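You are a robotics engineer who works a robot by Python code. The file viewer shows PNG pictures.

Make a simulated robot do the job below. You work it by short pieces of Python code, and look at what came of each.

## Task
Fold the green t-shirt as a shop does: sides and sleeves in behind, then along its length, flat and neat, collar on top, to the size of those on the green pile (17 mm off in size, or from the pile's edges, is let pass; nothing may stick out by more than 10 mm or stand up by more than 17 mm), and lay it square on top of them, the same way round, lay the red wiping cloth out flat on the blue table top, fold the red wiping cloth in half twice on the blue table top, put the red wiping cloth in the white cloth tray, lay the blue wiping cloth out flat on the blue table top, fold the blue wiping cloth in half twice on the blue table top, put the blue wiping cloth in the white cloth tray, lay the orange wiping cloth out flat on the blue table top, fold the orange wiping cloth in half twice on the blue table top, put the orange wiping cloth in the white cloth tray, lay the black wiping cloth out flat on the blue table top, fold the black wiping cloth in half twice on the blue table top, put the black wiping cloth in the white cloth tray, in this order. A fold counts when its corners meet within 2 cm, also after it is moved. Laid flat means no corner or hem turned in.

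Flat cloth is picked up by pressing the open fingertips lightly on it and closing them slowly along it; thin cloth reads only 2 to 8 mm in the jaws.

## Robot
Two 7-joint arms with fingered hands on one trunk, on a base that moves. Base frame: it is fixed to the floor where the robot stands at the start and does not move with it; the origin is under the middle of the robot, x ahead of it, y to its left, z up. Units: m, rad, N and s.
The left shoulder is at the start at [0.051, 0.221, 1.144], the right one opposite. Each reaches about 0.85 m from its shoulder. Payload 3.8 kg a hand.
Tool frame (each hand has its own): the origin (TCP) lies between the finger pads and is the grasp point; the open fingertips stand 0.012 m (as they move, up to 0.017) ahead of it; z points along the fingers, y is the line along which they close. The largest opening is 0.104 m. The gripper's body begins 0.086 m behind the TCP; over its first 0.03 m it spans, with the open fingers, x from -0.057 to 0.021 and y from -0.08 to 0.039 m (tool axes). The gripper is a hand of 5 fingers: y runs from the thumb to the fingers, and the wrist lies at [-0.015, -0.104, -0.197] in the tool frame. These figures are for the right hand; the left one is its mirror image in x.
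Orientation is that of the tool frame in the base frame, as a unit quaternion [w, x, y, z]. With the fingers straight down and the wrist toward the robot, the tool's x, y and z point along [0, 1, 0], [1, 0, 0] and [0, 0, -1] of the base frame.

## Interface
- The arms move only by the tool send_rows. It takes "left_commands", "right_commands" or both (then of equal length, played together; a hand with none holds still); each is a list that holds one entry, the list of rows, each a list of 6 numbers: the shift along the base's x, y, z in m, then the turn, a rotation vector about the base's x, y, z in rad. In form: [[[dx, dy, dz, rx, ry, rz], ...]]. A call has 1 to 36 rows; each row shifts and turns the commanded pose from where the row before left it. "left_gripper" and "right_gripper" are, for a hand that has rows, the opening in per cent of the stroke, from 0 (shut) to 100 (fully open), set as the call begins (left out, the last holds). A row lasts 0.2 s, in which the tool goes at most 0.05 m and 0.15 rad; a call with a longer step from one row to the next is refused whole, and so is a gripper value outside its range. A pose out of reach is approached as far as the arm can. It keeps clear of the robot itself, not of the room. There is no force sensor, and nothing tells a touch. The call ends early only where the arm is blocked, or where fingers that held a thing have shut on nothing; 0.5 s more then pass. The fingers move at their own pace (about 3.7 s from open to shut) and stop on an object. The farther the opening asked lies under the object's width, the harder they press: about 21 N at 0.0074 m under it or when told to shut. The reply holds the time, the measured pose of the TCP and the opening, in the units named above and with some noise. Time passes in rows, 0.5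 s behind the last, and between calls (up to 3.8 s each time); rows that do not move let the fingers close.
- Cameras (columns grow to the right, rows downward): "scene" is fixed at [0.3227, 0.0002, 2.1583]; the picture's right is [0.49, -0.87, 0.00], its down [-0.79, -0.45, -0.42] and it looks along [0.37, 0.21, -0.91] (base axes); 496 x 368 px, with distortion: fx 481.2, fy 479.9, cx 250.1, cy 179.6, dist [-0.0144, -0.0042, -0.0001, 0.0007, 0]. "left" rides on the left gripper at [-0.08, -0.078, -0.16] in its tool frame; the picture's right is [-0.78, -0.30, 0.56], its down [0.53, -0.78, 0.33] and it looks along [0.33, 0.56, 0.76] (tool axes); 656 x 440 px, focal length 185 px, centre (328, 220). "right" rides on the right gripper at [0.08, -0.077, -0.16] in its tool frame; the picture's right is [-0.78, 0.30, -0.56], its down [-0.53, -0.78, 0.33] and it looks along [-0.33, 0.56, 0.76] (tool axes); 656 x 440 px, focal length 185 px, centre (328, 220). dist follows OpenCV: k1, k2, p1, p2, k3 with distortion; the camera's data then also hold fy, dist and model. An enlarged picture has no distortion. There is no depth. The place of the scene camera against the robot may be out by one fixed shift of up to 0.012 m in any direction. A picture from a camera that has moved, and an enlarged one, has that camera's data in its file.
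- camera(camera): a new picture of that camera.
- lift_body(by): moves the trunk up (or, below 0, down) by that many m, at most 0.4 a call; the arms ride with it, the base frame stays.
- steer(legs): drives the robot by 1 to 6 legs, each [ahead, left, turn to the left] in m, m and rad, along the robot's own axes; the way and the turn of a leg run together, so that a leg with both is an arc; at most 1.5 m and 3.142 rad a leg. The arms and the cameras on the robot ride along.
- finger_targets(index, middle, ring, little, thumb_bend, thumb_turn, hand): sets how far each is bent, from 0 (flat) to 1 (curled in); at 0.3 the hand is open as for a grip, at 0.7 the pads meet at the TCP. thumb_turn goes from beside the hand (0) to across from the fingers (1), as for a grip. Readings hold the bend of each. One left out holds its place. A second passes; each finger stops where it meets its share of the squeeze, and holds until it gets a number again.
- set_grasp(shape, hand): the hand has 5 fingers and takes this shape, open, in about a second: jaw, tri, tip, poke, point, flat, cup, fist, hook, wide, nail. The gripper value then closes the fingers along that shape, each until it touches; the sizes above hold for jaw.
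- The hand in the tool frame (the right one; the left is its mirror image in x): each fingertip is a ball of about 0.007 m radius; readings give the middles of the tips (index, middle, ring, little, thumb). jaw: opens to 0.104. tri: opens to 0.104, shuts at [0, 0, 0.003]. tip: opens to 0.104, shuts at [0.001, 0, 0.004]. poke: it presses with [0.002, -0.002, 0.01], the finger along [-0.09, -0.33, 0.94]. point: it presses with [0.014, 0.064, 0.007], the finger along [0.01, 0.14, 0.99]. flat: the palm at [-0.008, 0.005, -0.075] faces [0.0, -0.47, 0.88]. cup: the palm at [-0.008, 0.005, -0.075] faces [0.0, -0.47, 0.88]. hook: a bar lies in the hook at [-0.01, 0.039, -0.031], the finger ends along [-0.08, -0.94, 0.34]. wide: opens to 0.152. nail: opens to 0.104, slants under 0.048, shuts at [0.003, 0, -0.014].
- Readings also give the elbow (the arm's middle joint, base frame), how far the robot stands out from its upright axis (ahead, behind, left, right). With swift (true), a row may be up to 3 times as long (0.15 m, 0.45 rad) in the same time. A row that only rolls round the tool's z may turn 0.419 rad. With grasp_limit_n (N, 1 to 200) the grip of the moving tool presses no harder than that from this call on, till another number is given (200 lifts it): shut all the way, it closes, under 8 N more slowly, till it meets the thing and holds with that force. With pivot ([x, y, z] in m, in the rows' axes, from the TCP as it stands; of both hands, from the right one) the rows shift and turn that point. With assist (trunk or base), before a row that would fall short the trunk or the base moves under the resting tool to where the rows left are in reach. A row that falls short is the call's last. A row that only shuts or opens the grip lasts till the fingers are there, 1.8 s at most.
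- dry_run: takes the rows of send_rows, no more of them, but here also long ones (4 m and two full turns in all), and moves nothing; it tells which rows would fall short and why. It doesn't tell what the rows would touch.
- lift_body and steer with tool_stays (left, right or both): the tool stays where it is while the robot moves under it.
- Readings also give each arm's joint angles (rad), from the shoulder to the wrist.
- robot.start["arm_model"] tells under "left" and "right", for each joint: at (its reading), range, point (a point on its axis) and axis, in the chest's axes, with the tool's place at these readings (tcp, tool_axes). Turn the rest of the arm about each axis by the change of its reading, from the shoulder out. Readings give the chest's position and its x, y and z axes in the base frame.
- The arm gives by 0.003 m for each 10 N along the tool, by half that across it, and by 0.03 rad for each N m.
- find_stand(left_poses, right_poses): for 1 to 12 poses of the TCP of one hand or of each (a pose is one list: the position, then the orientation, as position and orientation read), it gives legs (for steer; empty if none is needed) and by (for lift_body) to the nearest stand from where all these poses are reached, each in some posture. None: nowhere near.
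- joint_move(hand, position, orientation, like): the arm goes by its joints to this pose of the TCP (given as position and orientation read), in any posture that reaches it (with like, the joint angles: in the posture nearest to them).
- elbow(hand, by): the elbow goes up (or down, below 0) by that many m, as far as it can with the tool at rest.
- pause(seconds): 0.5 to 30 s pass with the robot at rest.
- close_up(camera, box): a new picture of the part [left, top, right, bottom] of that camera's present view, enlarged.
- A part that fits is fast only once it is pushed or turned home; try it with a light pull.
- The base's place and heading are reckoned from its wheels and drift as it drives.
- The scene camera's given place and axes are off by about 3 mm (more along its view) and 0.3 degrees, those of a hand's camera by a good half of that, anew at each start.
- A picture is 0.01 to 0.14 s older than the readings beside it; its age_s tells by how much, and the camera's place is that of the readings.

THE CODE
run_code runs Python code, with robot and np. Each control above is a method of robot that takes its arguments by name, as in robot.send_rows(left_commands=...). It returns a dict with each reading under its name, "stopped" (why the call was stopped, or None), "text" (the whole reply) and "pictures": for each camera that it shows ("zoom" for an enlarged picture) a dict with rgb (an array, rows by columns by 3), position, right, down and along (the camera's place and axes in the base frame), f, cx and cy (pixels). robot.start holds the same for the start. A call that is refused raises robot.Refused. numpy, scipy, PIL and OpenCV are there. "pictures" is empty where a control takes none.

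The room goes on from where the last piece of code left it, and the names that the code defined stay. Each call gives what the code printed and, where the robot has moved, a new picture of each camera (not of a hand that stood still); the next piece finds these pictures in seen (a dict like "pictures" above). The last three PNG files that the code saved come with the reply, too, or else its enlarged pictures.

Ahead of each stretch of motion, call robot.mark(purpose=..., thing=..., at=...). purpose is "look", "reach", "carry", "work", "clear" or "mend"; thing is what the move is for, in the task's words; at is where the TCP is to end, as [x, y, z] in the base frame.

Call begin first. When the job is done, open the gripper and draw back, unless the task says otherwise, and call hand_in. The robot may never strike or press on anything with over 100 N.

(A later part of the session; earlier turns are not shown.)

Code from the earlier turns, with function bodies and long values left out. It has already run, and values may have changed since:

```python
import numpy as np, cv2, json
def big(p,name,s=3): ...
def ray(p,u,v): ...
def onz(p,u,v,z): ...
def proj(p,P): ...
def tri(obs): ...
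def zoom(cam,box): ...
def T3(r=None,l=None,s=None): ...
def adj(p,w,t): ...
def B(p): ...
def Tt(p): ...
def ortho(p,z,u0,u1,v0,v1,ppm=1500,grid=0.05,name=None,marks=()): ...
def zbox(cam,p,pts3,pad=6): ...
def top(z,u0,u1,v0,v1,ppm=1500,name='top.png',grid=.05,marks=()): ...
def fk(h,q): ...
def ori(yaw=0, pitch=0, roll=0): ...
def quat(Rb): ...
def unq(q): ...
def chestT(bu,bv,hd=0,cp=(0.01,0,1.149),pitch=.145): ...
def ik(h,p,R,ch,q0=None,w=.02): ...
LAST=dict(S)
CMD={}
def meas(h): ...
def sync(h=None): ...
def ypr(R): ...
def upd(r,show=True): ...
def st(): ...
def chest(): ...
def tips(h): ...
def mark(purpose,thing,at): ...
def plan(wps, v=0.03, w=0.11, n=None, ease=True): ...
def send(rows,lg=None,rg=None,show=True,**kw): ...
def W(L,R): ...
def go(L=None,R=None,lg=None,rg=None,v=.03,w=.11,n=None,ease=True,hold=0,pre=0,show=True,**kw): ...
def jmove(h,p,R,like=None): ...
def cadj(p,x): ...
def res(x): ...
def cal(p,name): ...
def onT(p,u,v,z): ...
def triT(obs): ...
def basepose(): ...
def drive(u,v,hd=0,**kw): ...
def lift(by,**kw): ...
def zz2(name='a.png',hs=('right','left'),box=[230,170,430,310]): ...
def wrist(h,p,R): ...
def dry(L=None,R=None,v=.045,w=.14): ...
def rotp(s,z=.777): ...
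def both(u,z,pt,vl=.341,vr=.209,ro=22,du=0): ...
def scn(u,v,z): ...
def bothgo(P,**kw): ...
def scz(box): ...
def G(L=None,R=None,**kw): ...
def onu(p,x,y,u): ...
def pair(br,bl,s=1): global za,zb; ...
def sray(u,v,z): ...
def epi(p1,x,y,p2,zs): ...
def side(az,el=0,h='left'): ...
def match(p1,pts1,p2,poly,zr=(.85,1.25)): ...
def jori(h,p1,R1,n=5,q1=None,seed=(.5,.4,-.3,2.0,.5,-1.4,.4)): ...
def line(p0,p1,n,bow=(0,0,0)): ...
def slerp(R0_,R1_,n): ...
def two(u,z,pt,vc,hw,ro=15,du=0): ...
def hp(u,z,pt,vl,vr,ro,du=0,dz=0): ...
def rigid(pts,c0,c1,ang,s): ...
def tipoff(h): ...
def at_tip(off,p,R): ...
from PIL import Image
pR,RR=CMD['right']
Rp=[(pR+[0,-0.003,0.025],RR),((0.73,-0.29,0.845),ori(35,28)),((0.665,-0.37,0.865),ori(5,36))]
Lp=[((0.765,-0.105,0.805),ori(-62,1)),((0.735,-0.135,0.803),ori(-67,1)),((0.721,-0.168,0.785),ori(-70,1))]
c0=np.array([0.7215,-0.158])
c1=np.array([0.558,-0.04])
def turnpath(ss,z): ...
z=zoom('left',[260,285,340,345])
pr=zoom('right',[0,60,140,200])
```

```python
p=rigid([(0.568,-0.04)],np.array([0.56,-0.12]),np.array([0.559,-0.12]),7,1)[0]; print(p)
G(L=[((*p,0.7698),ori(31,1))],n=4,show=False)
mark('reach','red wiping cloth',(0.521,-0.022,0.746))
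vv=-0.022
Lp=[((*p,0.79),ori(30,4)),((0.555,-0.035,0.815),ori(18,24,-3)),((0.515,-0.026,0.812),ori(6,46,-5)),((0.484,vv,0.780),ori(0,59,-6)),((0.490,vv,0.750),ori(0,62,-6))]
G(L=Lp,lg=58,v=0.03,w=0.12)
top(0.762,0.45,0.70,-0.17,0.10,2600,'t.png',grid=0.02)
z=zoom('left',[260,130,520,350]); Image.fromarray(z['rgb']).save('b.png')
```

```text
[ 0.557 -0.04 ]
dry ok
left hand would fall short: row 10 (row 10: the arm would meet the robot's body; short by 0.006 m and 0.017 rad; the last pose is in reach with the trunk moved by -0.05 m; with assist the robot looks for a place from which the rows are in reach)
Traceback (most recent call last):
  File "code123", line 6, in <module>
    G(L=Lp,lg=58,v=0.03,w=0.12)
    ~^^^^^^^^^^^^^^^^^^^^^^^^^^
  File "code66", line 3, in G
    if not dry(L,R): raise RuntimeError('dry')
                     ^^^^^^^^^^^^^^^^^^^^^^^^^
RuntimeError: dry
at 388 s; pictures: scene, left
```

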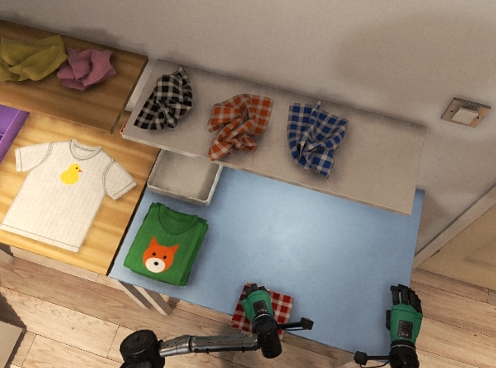

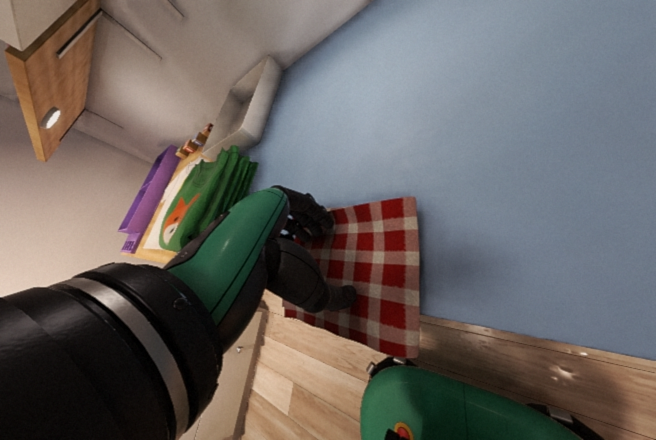

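```python
for ro in (-14,-18,-22):
    Lp=[((*p,0.79),ori(30,4)),((0.555,-0.035,0.815),ori(18,24,ro*0.4)),((0.515,-0.026,0.812),ori(6,46,ro*0.8)),((0.484,vv,0.780),ori(0,59,ro)),((0.490,vv,0.750),ori(0,62,ro))]
    if dry(Lp,None): break
print(ro)
G(L=Lp,lg=58,v=0.03,w=0.12)
top(0.762,0.45,0.70,-0.17,0.10,2600,'t.png',grid=0.02,marks=[tuple(t[:2]) for t in tips('left')])
z=zoom('left',[260,130,520,350]); Image.fromarray(z['rgb']).save('b.png'); print(tips('left'))
```

```text
dry ok
-14
dry ok
STOPPED stopped in row 4 (left hand): the held thing left the tool; the commanded pose is now the measured one
t: 388.8
left_position: [0.5525, 0.0804, 0.8033]
left_orientation: [0.057, 0.433, 0.897, 0.072]
left_grip_width: 0.0577
left_shape: jaw
left_bend: [0.47, 0.47, 0.47, 0.47, 0.48, 1.0]
left_fingertips: [[-0.0064, 0.0354, 0.0046], [0.011, 0.0365, 0.0035], [0.0282, 0.0371, 0.0], [0.0419, 0.0398, -0.0122], [-0.0002, -0.0371, 0.0033]]
left_joint angles: [0.876, 0.579, -1.155, 2.271, 0.012, -1.967, 1.55]
left_elbow: [0.292, 0.2991, 0.893]
right_position: [0.7289, -0.2183, 0.8657]
right_orientation: [0.183, 0.561, 0.768, 0.249]
right_grip_width: 0.0535
right_shape: jaw
right_bend: [0.49, 0.49, 0.5, 0.
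l [ 0.557 -0.04   0.803] [26.3 10.3 -2.3] err [ 66.9 -17.9  53.3] w 0.0577 elb [0.349 0.23  0.893] q [ 0.88  0.58 -1.16  2.27  0.01 -1.97  1.55]
r [ 0.665 -0.369  0.866] [ 5.4 36.  -0.1] err [0.1 0.5 0.7] w 0.0535 elb [ 0.23  -0.628  1.001] q [ 0.42  1.29 -0.56  2.28 -0.08 -0.77  1.36]
Traceback (most recent call last):
  File "code124", line 5, in <module>
    G(L=Lp,lg=58,v=0.03,w=0.12)
    ~^^^^^^^^^^^^^^^^^^^^^^^^^^
  File "code66", line 4, in G
    return go(L,R,**kw)
  File "code7", line 72, in go
    return send(rows,lg,rg,show,**kw)
  File "code7", line 61, in send
    print(r['text'][:600]);st();sync();raise RuntimeError('stopped: '+str(r['stopped']))
                                       ^^^^^^^^^^^^^^^^^^^^^^^^^^^^^^^^^^^^^^^^^^^^^^^^^
RuntimeError: stopped: stopped in row 4 (left hand): the held thing left the tool; the commanded pose is now the measured one
at 389 s; pictures: scene, left
```

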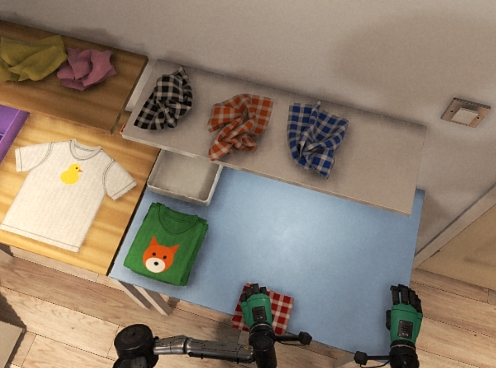

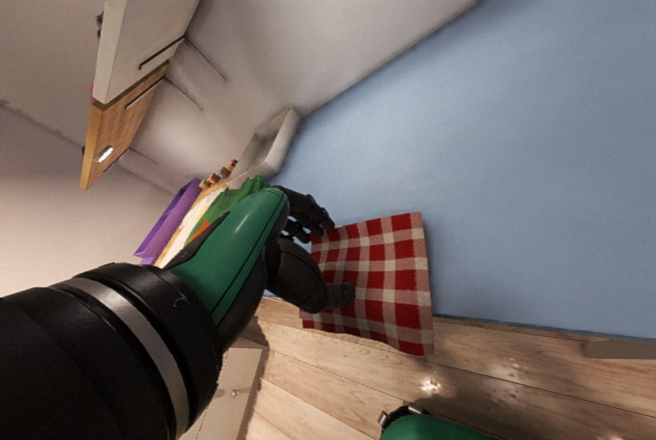

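```python
G(L=Lp[1:],v=0.03,w=0.12)
top(0.762,0.45,0.70,-0.17,0.10,2600,'t.png',grid=0.02,marks=[tuple(t[:2]) for t in tips('left')])
z=zoom('left',[260,130,520,350]); Image.fromarray(z['rgb']).save('b.png'); print(tips('left'))
```

```text
dry ok
l [ 0.49  -0.021  0.75 ] [  0.1  61.9 -14.2] err [ 0.1  1.3 -0.1] w 0.0594 elb [0.255 0.32  0.922] q [ 0.67  0.99 -1.78  2.1  -1.51 -1.44  2.2 ]
r [ 0.665 -0.369  0.865] [ 5.4 36.  -0.1] err [ 0.1 -0.  -0.3] w 0.0535 elb [ 0.23  -0.628  1.001] q [ 0.42  1.29 -0.56  2.28 -0.08 -0.77  1.36]
[[ 0.509 -0.027  0.781]
 [ 0.513 -0.011  0.779]
 [ 0.514  0.006  0.781]
 [ 0.507  0.023  0.786]
 [ 0.475 -0.022  0.715]]
at 392 s; pictures: scene, left, t.png, b.png
```

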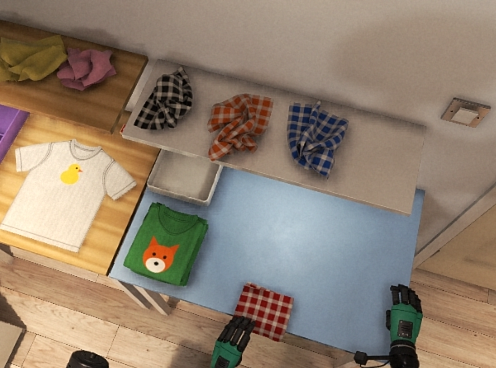

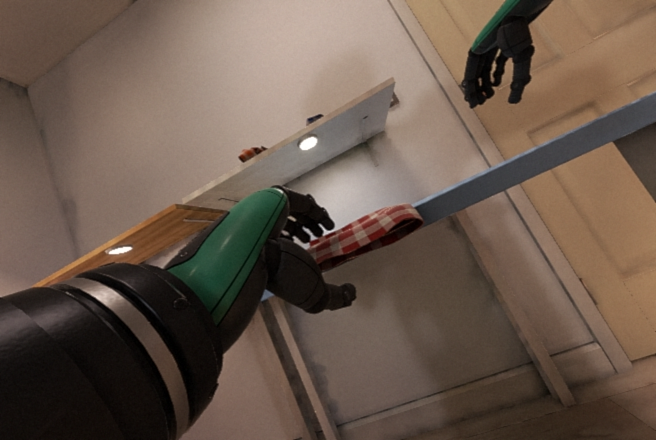

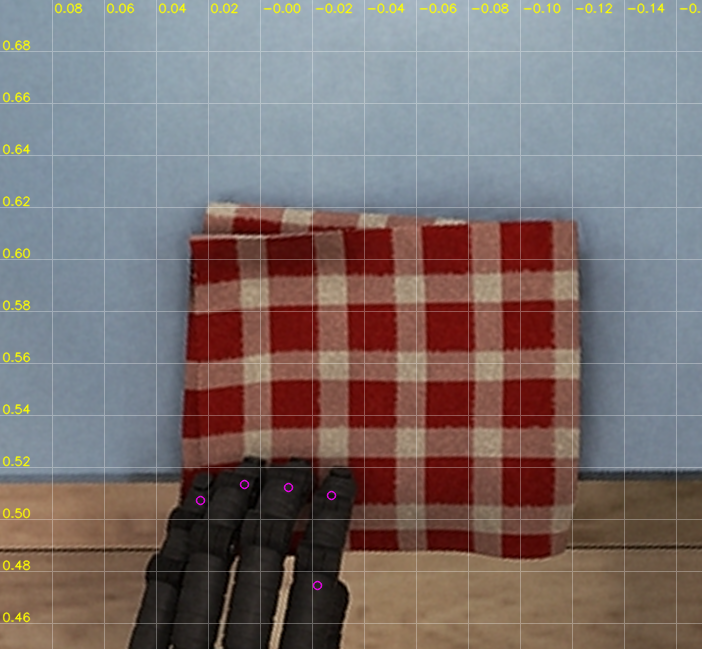

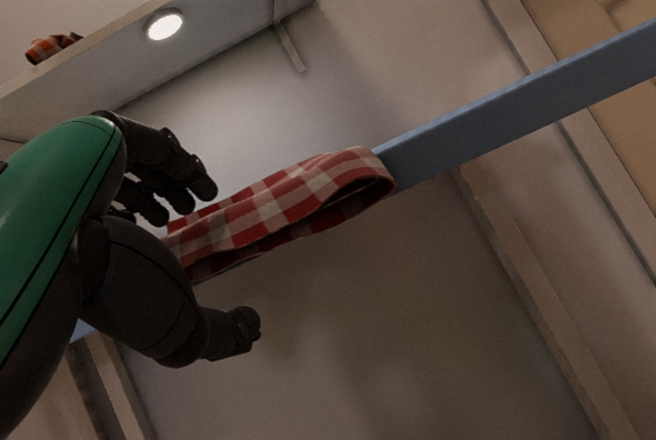

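```python
vv=-0.027
Rc=ori(0,62,-12)
G(L=[((0.521,vv,0.745),Rc)],n=4,show=False)
go(L=[((0.510,vv,0.770),Rc)],lg=0,n=11,ease=False,hold=2)
z=zoom('left',[280,170,440,290]); Image.fromarray(z['rgb']).save('b.png'); print(tips('left'))
top(0.762,0.45,0.70,-0.17,0.10,2600,'t.png',grid=0.02,marks=[tuple(t[:2]) for t in tips('left')])
```

```text
dry ok
l [ 0.51  -0.026  0.77 ] [ -0.   61.7 -12. ] err [-0.1  1.2  0.2] w 0.0 elb [0.259 0.319 0.923] q [ 0.68  0.99 -1.72  2.16 -1.44 -1.41  2.12]
r [ 0.665 -0.369  0.865] [ 5.4 36.  -0.1] err [ 0.1 -0.  -0.3] w 0.0535 elb [ 0.23  -0.628  1.001] q [ 0.42  1.29 -0.56  2.28 -0.08 -0.76  1.36]
[[ 0.517 -0.035  0.774]
 [ 0.518 -0.018  0.771]
 [ 0.517  0.001  0.768]
 [ 0.508  0.018  0.773]
 [ 0.508 -0.028  0.758]]
at 396 s; pictures: scene, left, b.png, t.png
```

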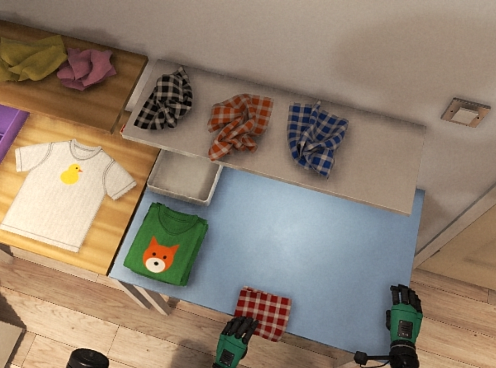

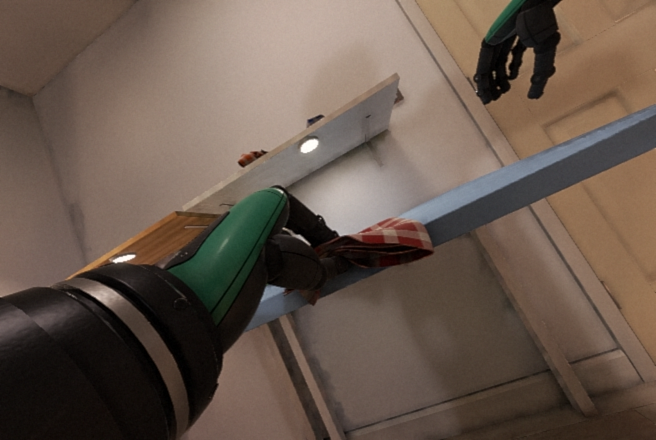

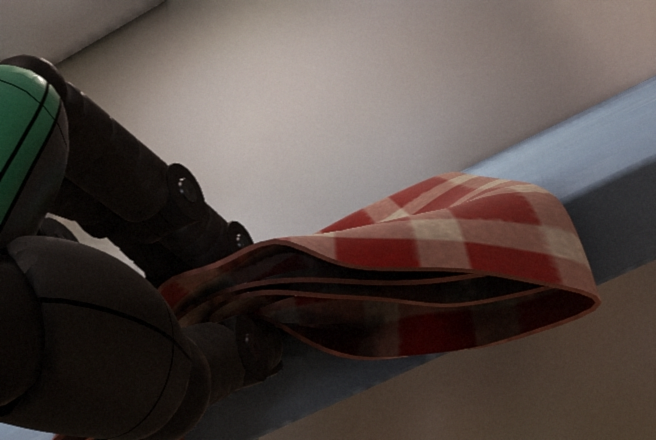

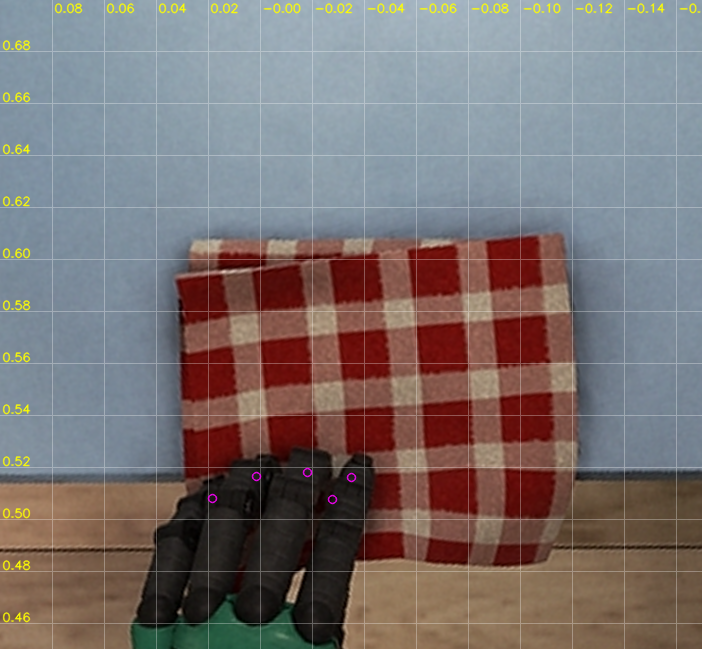

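```python
print(LAST['stands out'], LAST['robot x, y, heading'])
mark('carry','red wiping cloth',(0.895,0.315,0.785))
Lp=[((0.516,vv,0.80),ori(0,61,-11)),((0.555,-0.015,0.86),ori(0,58,-8)),((0.62,0.02,0.93),ori(0,56,-3)),((0.68,0.06,0.96),ori(0,55,0))]
G(L=Lp,v=0.025)
z=zoom('left',[280,150,520,370]); Image.fromarray(z['rgb']).save('b.png')
pr=zoom('right',[0,0,200,140]); Image.fromarray(pr['rgb']).save('a.png')
top(0.81,0.76,1.10,0.15,0.45,2400,'t.png',grid=0.02)
```

```text
[0.59, 0.37, 0.52, 0.57] [0.1415, -0.1067, 0.225]
dry ok
l [0.68  0.061 0.96 ] [ 0.2 55.1 -0.2] err [0.3 0.9 0.3] w 0.0 elb [0.288 0.355 1.02 ] q [ 1.14  1.21 -1.27  2.35 -0.44 -1.11  1.66]
r [ 0.665 -0.37   0.865] [ 5.4 36.  -0.1] err [ 0.2 -0.  -0.3] w 0.0535 elb [ 0.23  -0.628  1.001] q [ 0.42  1.29 -0.56  2.28 -0.08 -0.77  1.36]
at 400 s; pictures: scene, left, b.png, a.png, t.png
```

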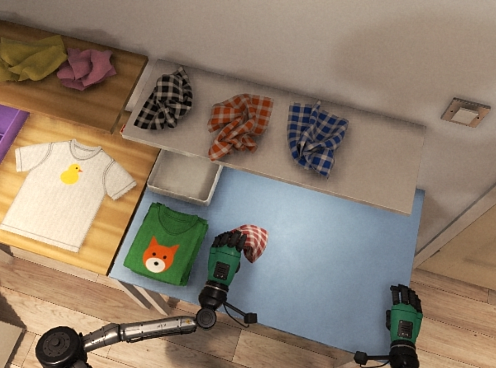

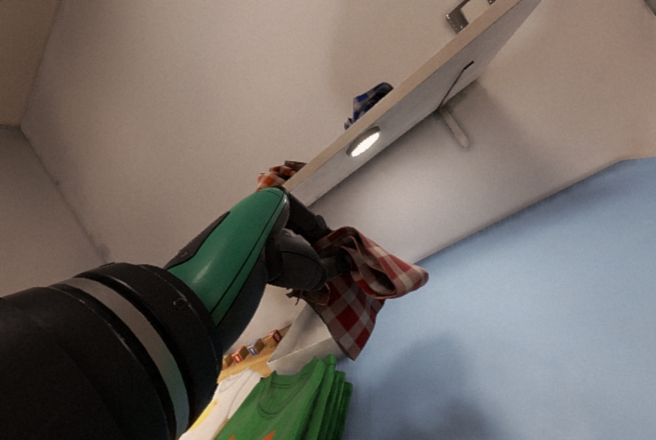

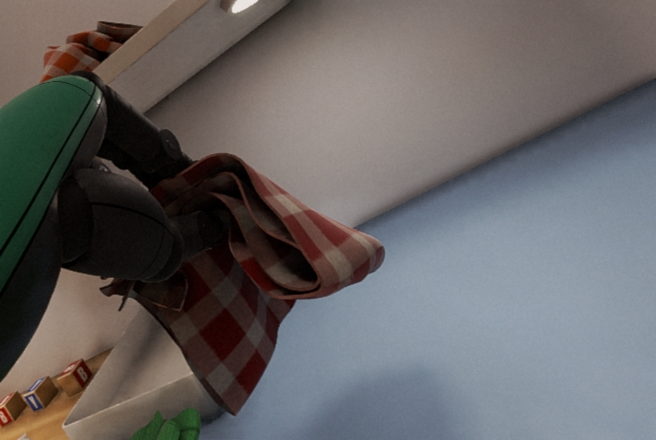

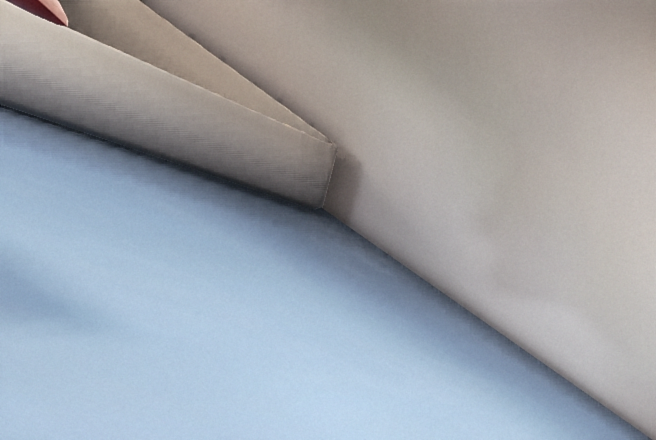

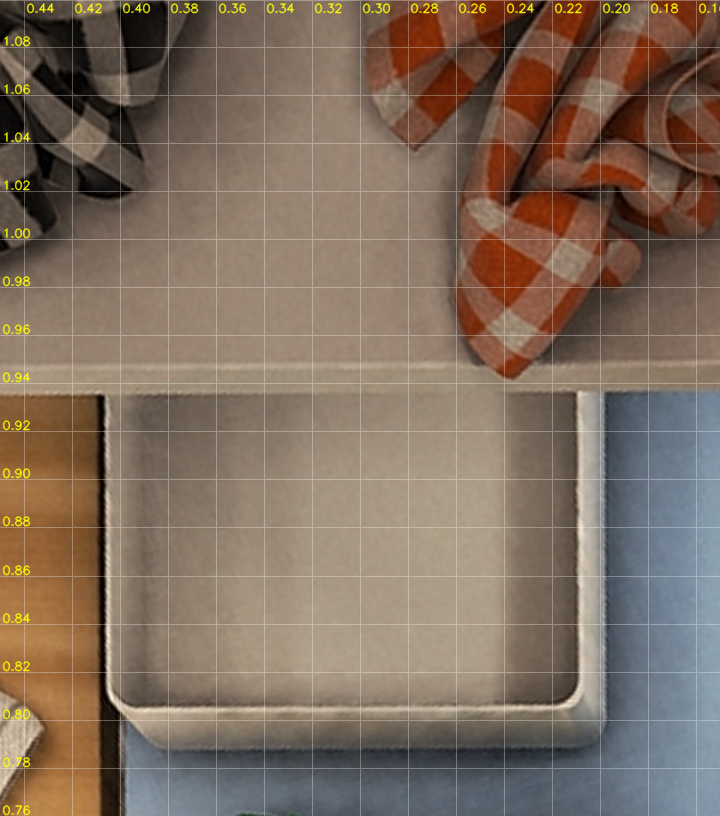

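```python
top(0.93,0.60,0.82,-0.07,0.17,3300,'t.png',grid=0.02,marks=[tuple(t[:2]) for t in tips('left')])
zl=zoom('left',[270,200,440,370]); Image.fromarray(zl['rgb']).save('b.png')
pr=robot.camera(camera='right')['pictures']['right']; Image.fromarray(pr['rgb']).save('a.png')
```

```text
at 400 s; pictures: t.png, b.png, a.png
```

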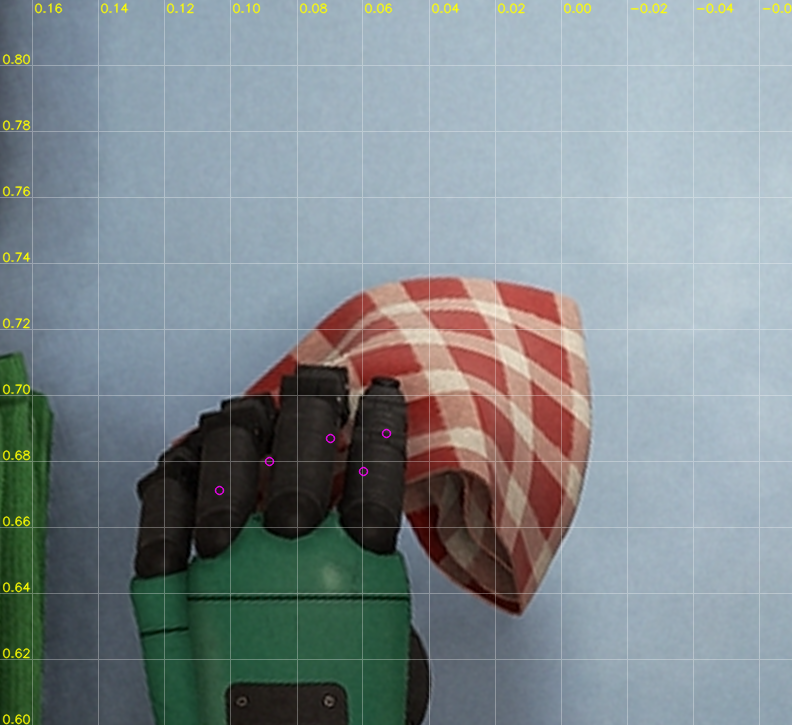

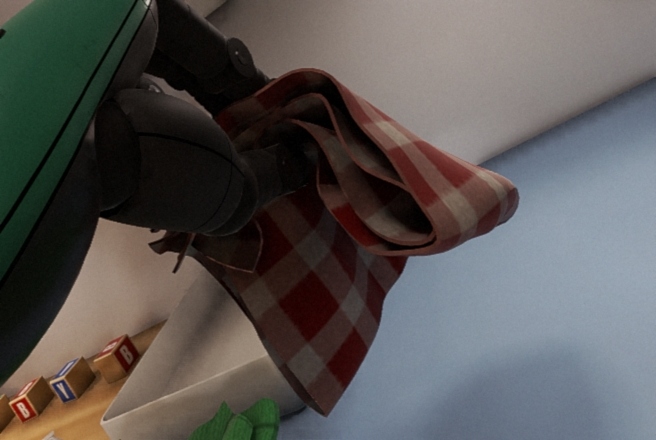

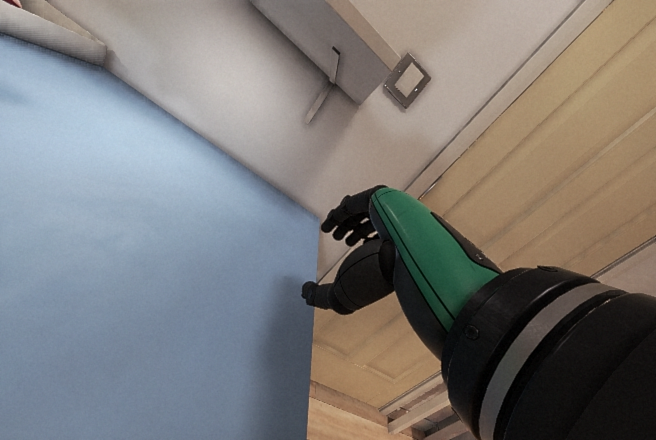

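```python
drive(0.17,0.05,0)
st(); print(Tt(LAST['chest position']))
Lp=[((0.83,0.29,0.95),ori(0,50,0)),((0.93,0.312,0.93),ori(0,45,0)),((0.975,0.312,0.895),ori(0,42,0))]
Lq=[((0.975,0.312,0.865),ori(0,40,0)),((0.945,0.312,0.825),ori(0,32,0)),((0.905,0.312,0.795),ori(0,18,0)),((0.893,0.312,0.783),ori(0,12,0))]
print(dry(Lp+Lq,None))
for p_,R_ in Lp+Lq: print(np.round(wrist('left',np.array(p_),R_),3))
```

```text
l [0.736 0.241 0.96 ] [ 0.  54.9 -0.3] err [0. 0. 0.] w 0.0 elb [0.345 0.537 1.02 ] q [ 1.14  1.21 -1.27  2.35 -0.44 -1.11  1.66]
r [ 0.718 -0.19   0.866] [ 4.9 36.  -0.2] err [0. 0. 0.] w 0.0535 elb [ 0.281 -0.446  1.001] q [ 0.42  1.29 -0.56  2.28 -0.08 -0.77  1.36]
base [ 0.168  0.053 -0.002] [0.6, 0.38, 0.55, 0.57]
l [0.736 0.241 0.96 ] [ 0.  54.9 -0.3] err [0. 0. 0.] w 0.0 elb [0.345 0.537 1.02 ] q [ 1.14  1.21 -1.27  2.35 -0.44 -1.11  1.66]
r [ 0.718 -0.19   0.866] [ 4.9 36.  -0.2] err [0. 0. 0.] w 0.0535 elb [ 0.281 -0.446  1.001] q [ 0.42  1.29 -0.56  2.28 -0.08 -0.77  1.36]
[0.198 0.053 1.097]
dry ok
True
[0.612 0.305 0.997]
[0.717 0.327 0.996]
[0.766 0.327 0.972]
[0.769 0.327 0.949]
[0.752 0.327 0.937]
[0.745 0.327 0.95 ]
[0.75  0.327 0.954]
at 402 s; pictures: scene, right, left
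```

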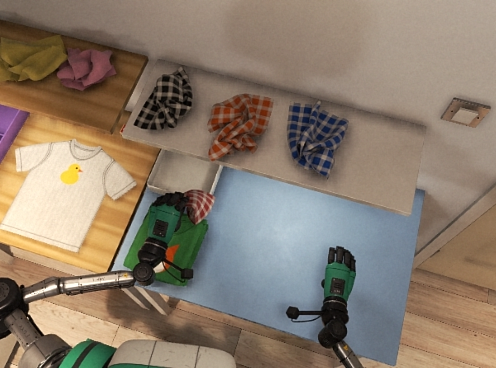

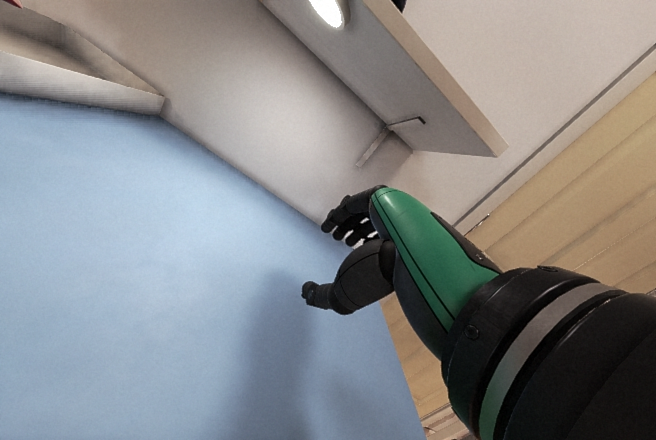

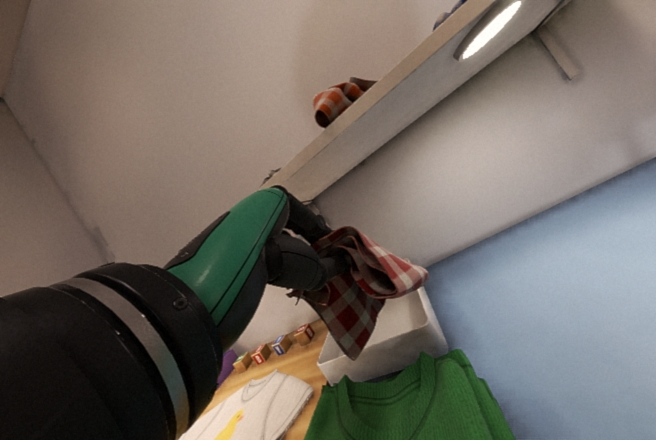

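```python
G(L=Lp,v=0.03)
zl=zoom('left',[250,170,510,400]); Image.fromarray(zl['rgb']).save('b.png')
pr=zoom('right',[0,0,200,140]); Image.fromarray(pr['rgb']).save('a.png')
```

```text
dry ok
l [0.975 0.31  0.895] [-0.4 42.1  0.5] err [-0.5 -1.6  0.5] w 0.0 elb [0.46  0.444 1.008] q [ 1.4   0.72 -1.29  1.21 -0.02 -0.47  1.38]
r [ 0.718 -0.191  0.866] [ 5. 36.  0.] err [-0.2 -0.8 -0.1] w 0.0535 elb [ 0.28  -0.445  1.001] q [ 0.42  1.29 -0.56  2.28 -0.08 -0.77  1.36]
at 406 s; pictures: scene, left, b.png, a.png
```

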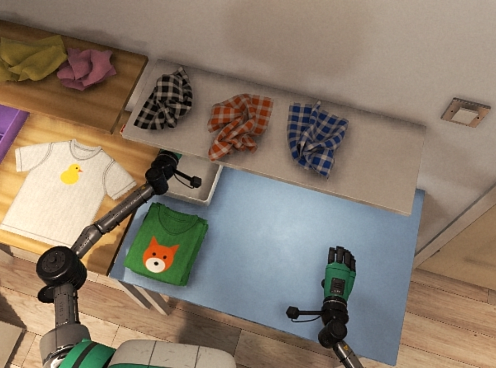

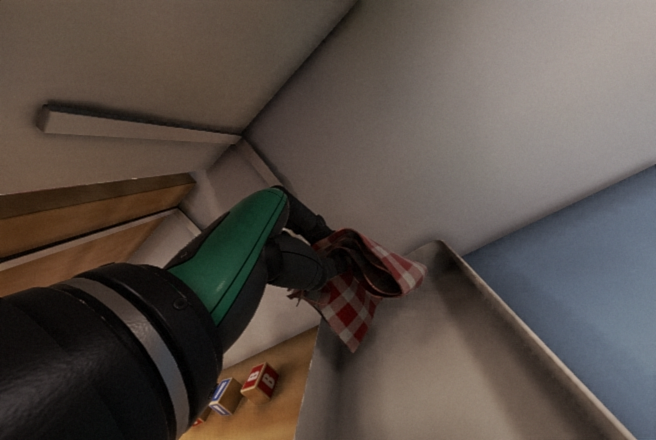

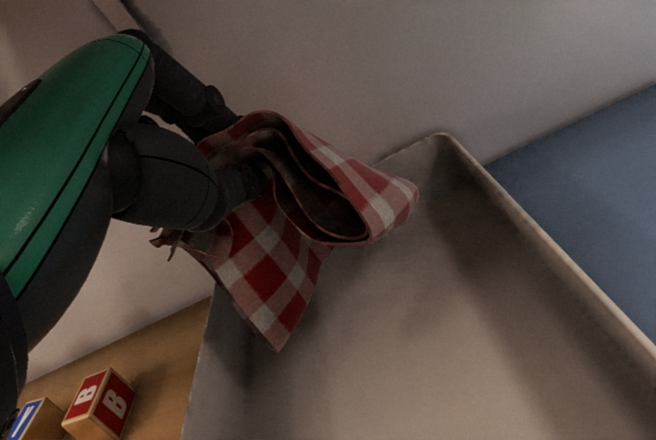

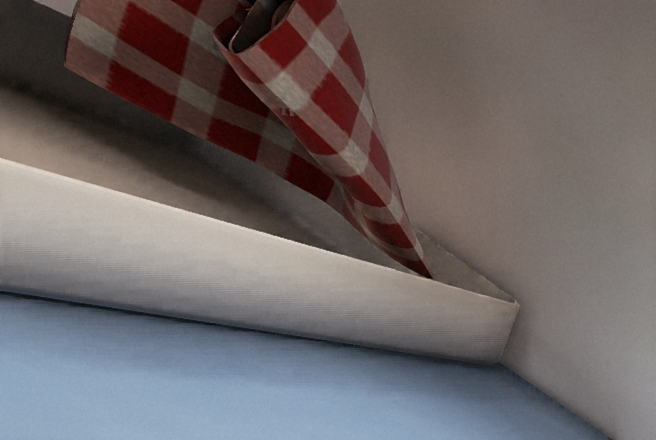

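```python
print(triT([(zl,279,351),(pr,65,66)]))
print(triT([(zl,417,200),(pr,433,280)]))
print(triT([(zl,362,243),(pr,233,52)]))
print(triT([(zl,443,133),(pr,517,301)]))
for x,y in [(443,133),(560,255),(640,345),(213,295),(190,420)]: print(onT(zl,x,y,0.81))
```

```text
(array([0.956, 0.358, 0.789]), [array([ 0.6, -1.7]), array([-3.5, -1.3])])
(array([1.032, 0.249, 0.783]), [array([-0.4, -4.2]), array([-5.2,  0.5])])
(array([0.933, 0.27 , 0.853]), [array([-0. ,  0.5]), array([0.6, 0.2])])
(array([1.052, 0.211, 0.803]), [array([0.2, 0.9]), array([ 0.9, -0.2])])
[1.042 0.212 0.81 ]
[0.935 0.21  0.81 ]
[0.9   0.211 0.81 ]
[0.995 0.403 0.81 ]
[0.918 0.399 0.81 ]
at 406 s; pictures: none, as the robot has not moved
```

```python
Lq=[((0.995,0.318,0.882),ori(-16,46,0)),((0.995,0.318,0.866),ori(-18,46,0)),((0.975,0.318,0.843),ori(-13,41,0)),((0.946,0.317,0.816),ori(-6,33,0))]
G(L=Lq,v=0.015,w=0.07)
zl=zoom('left',[250,150,510,380]); Image.fromarray(zl['rgb']).save('b.png')
pr=zoom('right',[0,0,200,140]); Image.fromarray(pr['rgb']).save('a.png')
```

```text
dry ok
l [0.947 0.316 0.817] [-6.4 33.2  0.5] err [ 0.5 -0.9  0.5] w 0.0 elb [0.456 0.455 1.022] q [ 1.48  0.77 -1.59  1.18  0.11 -0.32  1.44]
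r [ 0.718 -0.19   0.866] [ 5. 36.  0.] err [-0.4 -0.7  0.1] w 0.0535 elb [ 0.28  -0.445  1.001] q [ 0.42  1.29 -0.56  2.28 -0.08 -0.77  1.36]
at 409 s; pictures: scene, left, b.png, a.png
```

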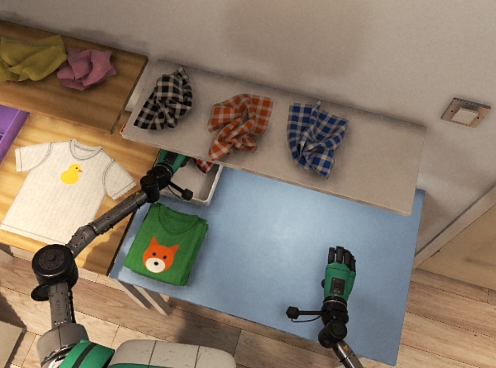

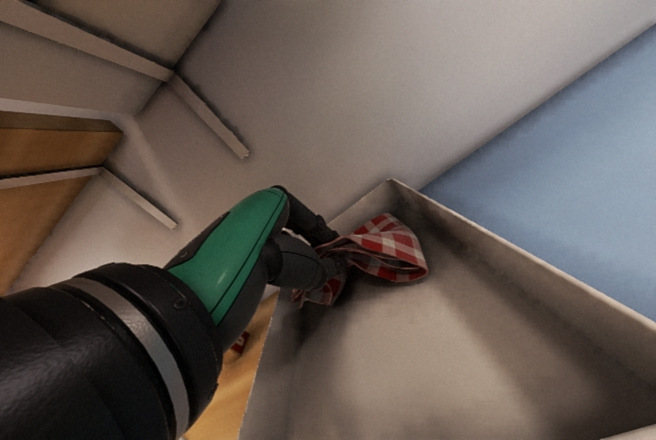

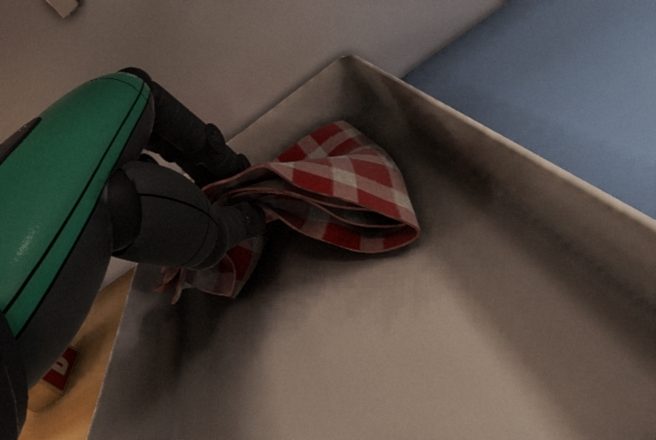

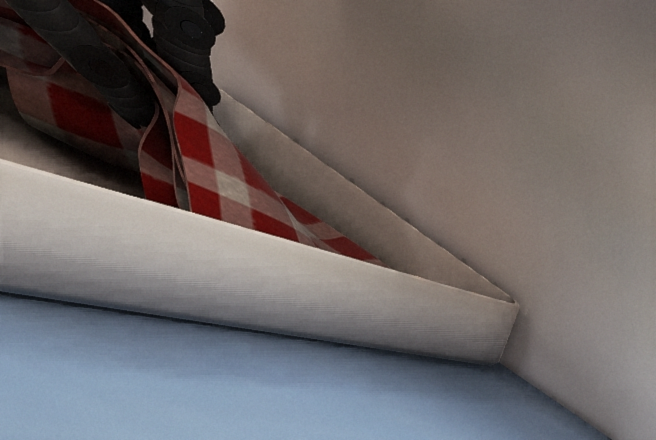

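```python
Lq=[((0.920,0.319,0.813),ori(-3,27,0)),((0.903,0.319,0.808),ori(0,22,0)),((0.905,0.314,0.795),ori(0,21,0))]
G(L=Lq,v=0.012,w=0.06)
zl=zoom('left',[250,170,490,360]); Image.fromarray(zl['rgb']).save('b.png')
top(0.765,0.78,1.0,0.18,0.43,2800,'t.png',grid=0.02)
```

```text
dry ok
l [0.904 0.312 0.796] [-0.4 21.   0.3] err [-0.6 -1.5  0.7] w 0.0 elb [0.456 0.464 1.05 ] q [ 1.63  0.81 -1.77  1.34  0.51 -0.54  1.26]
r [ 0.718 -0.19   0.866] [ 5. 36.  0.] err [-0.4 -0.7  0.1] w 0.0535 elb [ 0.28  -0.445  1.001] q [ 0.42  1.29 -0.56  2.28 -0.08 -0.77  1.36]
at 411 s; pictures: scene, left, b.png, t.png
```

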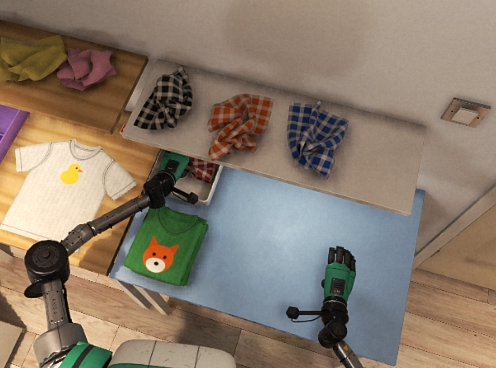

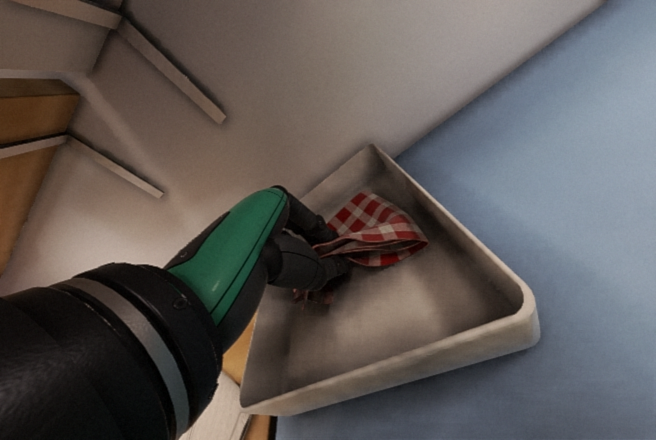

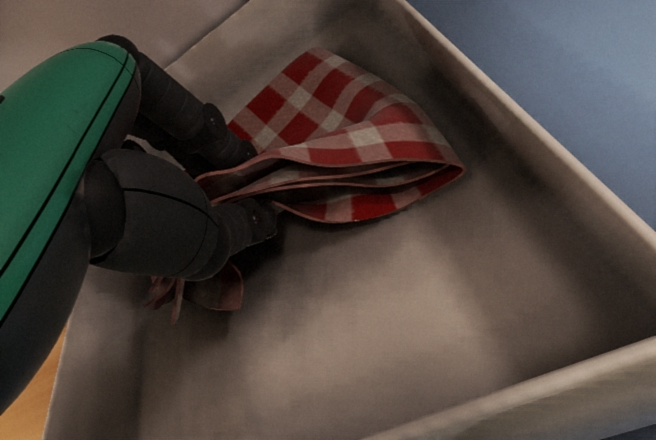

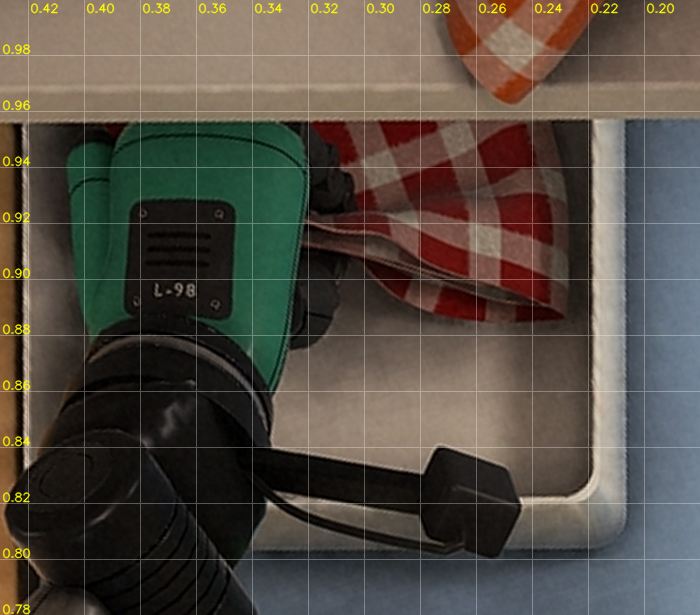

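```python
print(LAST['left_bend'])
b=LAST['left_bend']
r=robot.finger_targets(hand='left',ring=0.42,little=0.35)
print(r['stopped'], r['left_bend'], r['left_grip_width']); LAST.update(r)
zl=zoom('left',[270,230,390,330]); Image.fromarray(zl['rgb']).save('b.png')
```

```text
[0.68, 0.7, 0.72, 0.72, 0.7, 1.0]
None [0.68, 0.7, 0.56, 0.47, 0.7, 1.0] 0.0022
at 412 s; pictures: scene, b.png
```

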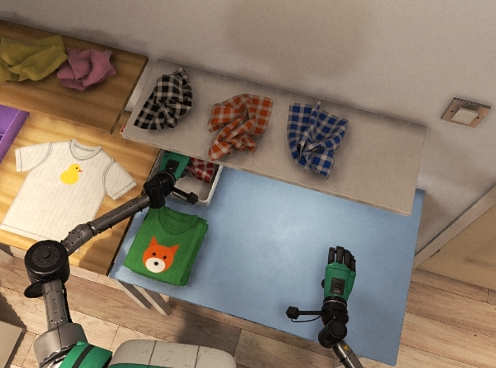

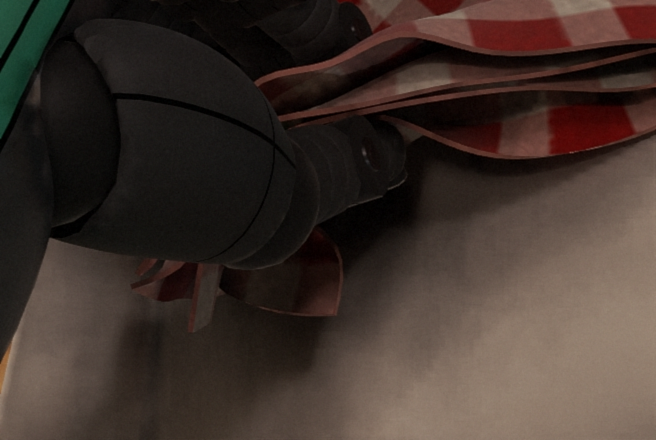

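```python
for zz in (0.76,0.77,0.78):
    print(zz,[np.round(onT(zl,x,y,zz)[:2],3) for x,y in [(336,316),(190,332),(133,288),(222,290),(342,260)]])
print(tips('left'))
import cv2
im=zl['rgb'].astype(float); im=np.clip((im/255)**0.6*255*1.2,0,255).astype(np.uint8)
z2=zoom('left',[280,270,350,320]); im=np.clip((z2['rgb']/255.)**0.6*255*1.3,0,255).astype(np.uint8); Image.fromarray(im).save('b.png')
```

```text
0.76 [array([0.881, 0.345]), array([0.897, 0.396]), array([0.922, 0.423]), array([0.905, 0.384]), array([0.894, 0.341])]
0.77 [array([0.874, 0.338]), array([0.889, 0.386]), array([0.913, 0.411]), array([0.896, 0.374]), array([0.887, 0.334])]
0.78 [array([0.867, 0.331]), array([0.882, 0.375]), array([0.904, 0.399]), array([0.888, 0.365]), array([0.879, 0.327])]
[[0.911 0.306 0.793]
 [0.911 0.321 0.794]
 [0.928 0.34  0.803]
 [0.935 0.358 0.819]
 [0.895 0.312 0.788]]
at 412 s; pictures: b.png
```

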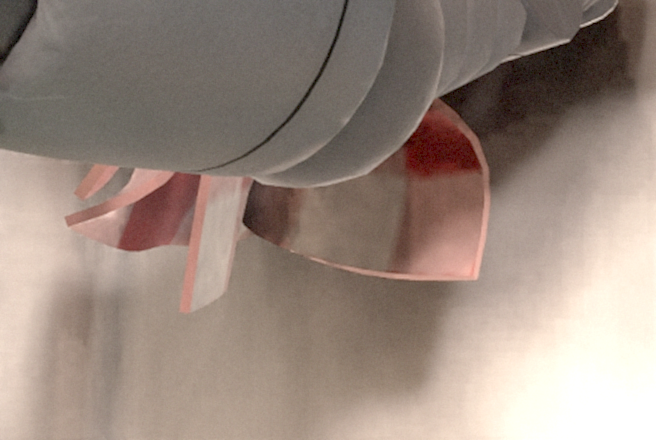

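```python
mark('clear','red wiping cloth',(0.865,0.335,0.80))
G(L=[((0.905,0.316,0.800),ori(0,27,0))],lg=28,n=6)
zl=zoom('left',[250,190,450,350]); im=np.clip((zl['rgb']/255.)**0.7*255*1.2,0,255).astype(np.uint8); Image.fromarray(im).save('b.png'); print(tips('left'))
```

```text
dry ok
l [0.905 0.314 0.8  ] [-0.1 27.  -0.2] err [ 0.2 -1.6  0.2] w 0.0291 elb [0.446 0.472 1.036] q [ 1.55  0.85 -1.7   1.39  0.24 -0.54  1.46]
r [ 0.718 -0.191  0.866] [ 5. 36.  0.] err [-0.3 -0.9 -0.1] w 0.0535 elb [ 0.281 -0.446  1.001] q [ 0.42  1.29 -0.56  2.28 -0.08 -0.77  1.36]
[[0.927 0.308 0.806]
 [0.925 0.325 0.807]
 [0.924 0.342 0.81 ]
 [0.921 0.358 0.822]
 [0.887 0.315 0.787]]
at 414 s; pictures: scene, left, b.png
```

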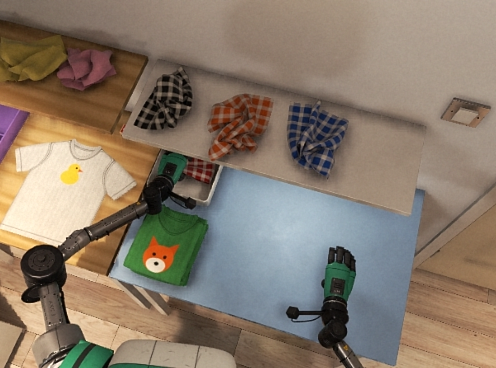

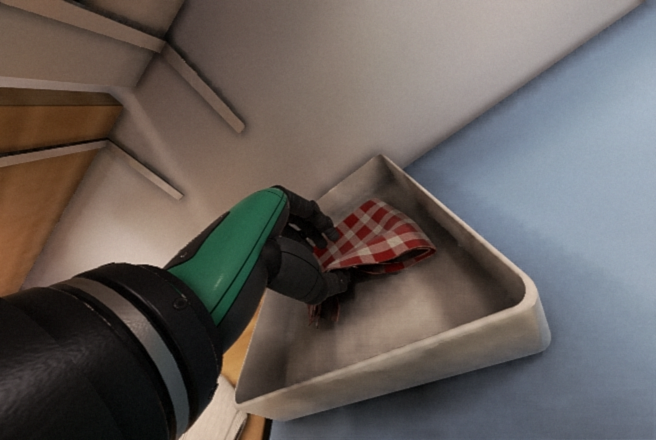

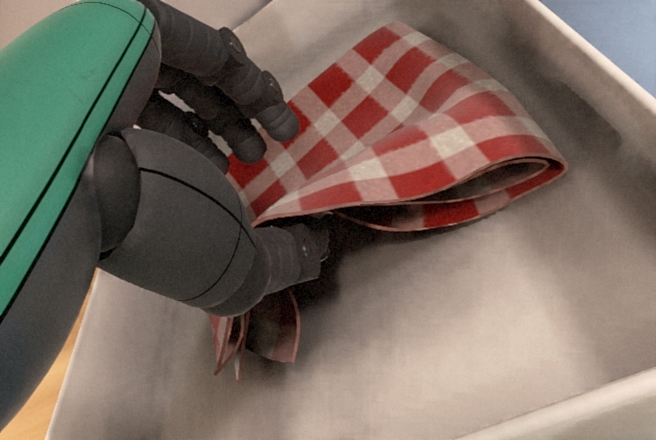

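```python
G(L=[((0.903,0.335,0.799),ori(0,25,5)),((0.898,0.353,0.796),ori(0,22,9))],n=8)
zl=zoom('left',[250,190,450,350]); im=np.clip((zl['rgb']/255.)**0.7*255*1.2,0,255).astype(np.uint8); Image.fromarray(im).save('b.png'); print(tips('left'))
```

```text
dry ok
l [0.897 0.352 0.797] [-0.1 21.7  8.8] err [-0.5 -1.2  0.8] w 0.0291 elb [0.448 0.473 1.05 ] q [ 1.63  0.85 -1.78  1.38  0.4  -0.66  1.26]
r [ 0.718 -0.19   0.866] [ 5. 36.  0.] err [-0.4 -0.7  0.1] w 0.0535 elb [ 0.281 -0.446  1.001] q [ 0.42  1.29 -0.56  2.28 -0.08 -0.77  1.36]
[[0.92  0.346 0.8  ]
 [0.917 0.363 0.804]
 [0.916 0.379 0.809]
 [0.913 0.393 0.823]
 [0.878 0.353 0.786]]
at 416 s; pictures: scene, left, b.png
```

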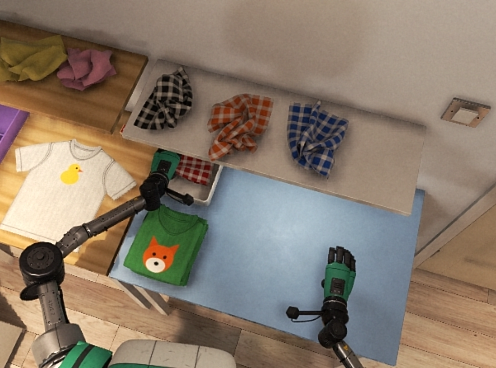

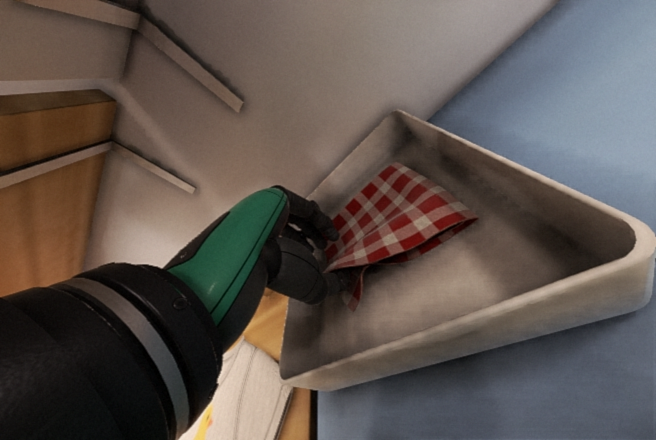

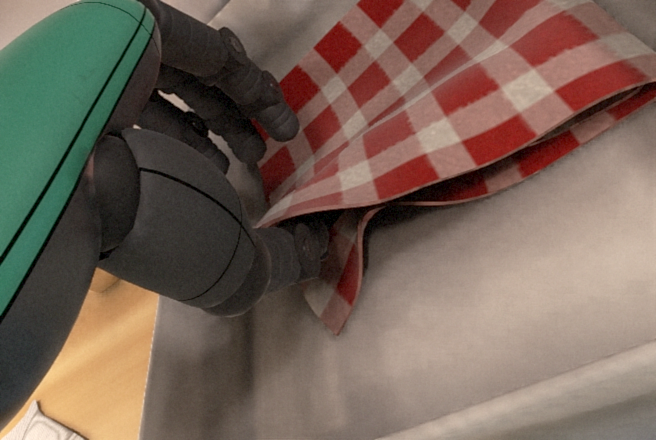

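```python
for zz in (0.76,0.77):
    print(zz,[np.round(onT(zl,x,y,zz)[:2],3) for x,y in [(338,335),(365,250),(375,208),(450,203),(305,295)]])
z2=zoom('left',[315,250,395,320]); im=np.clip((z2['rgb']/255.)**0.6*255*1.2,0,255).astype(np.uint8); Image.fromarray(im).save('b.png')
top(0.765,0.80,0.98,0.20,0.43,3600,'t.png',grid=0.02)
```

```text
0.76 [array([0.855, 0.363]), array([0.88 , 0.345]), array([0.894, 0.337]), array([0.879, 0.307]), array([0.875, 0.377])]
0.77 [array([0.849, 0.355]), array([0.872, 0.338]), array([0.885, 0.33 ]), array([0.872, 0.303]), array([0.868, 0.368])]
at 416 s; pictures: b.png, t.png
```

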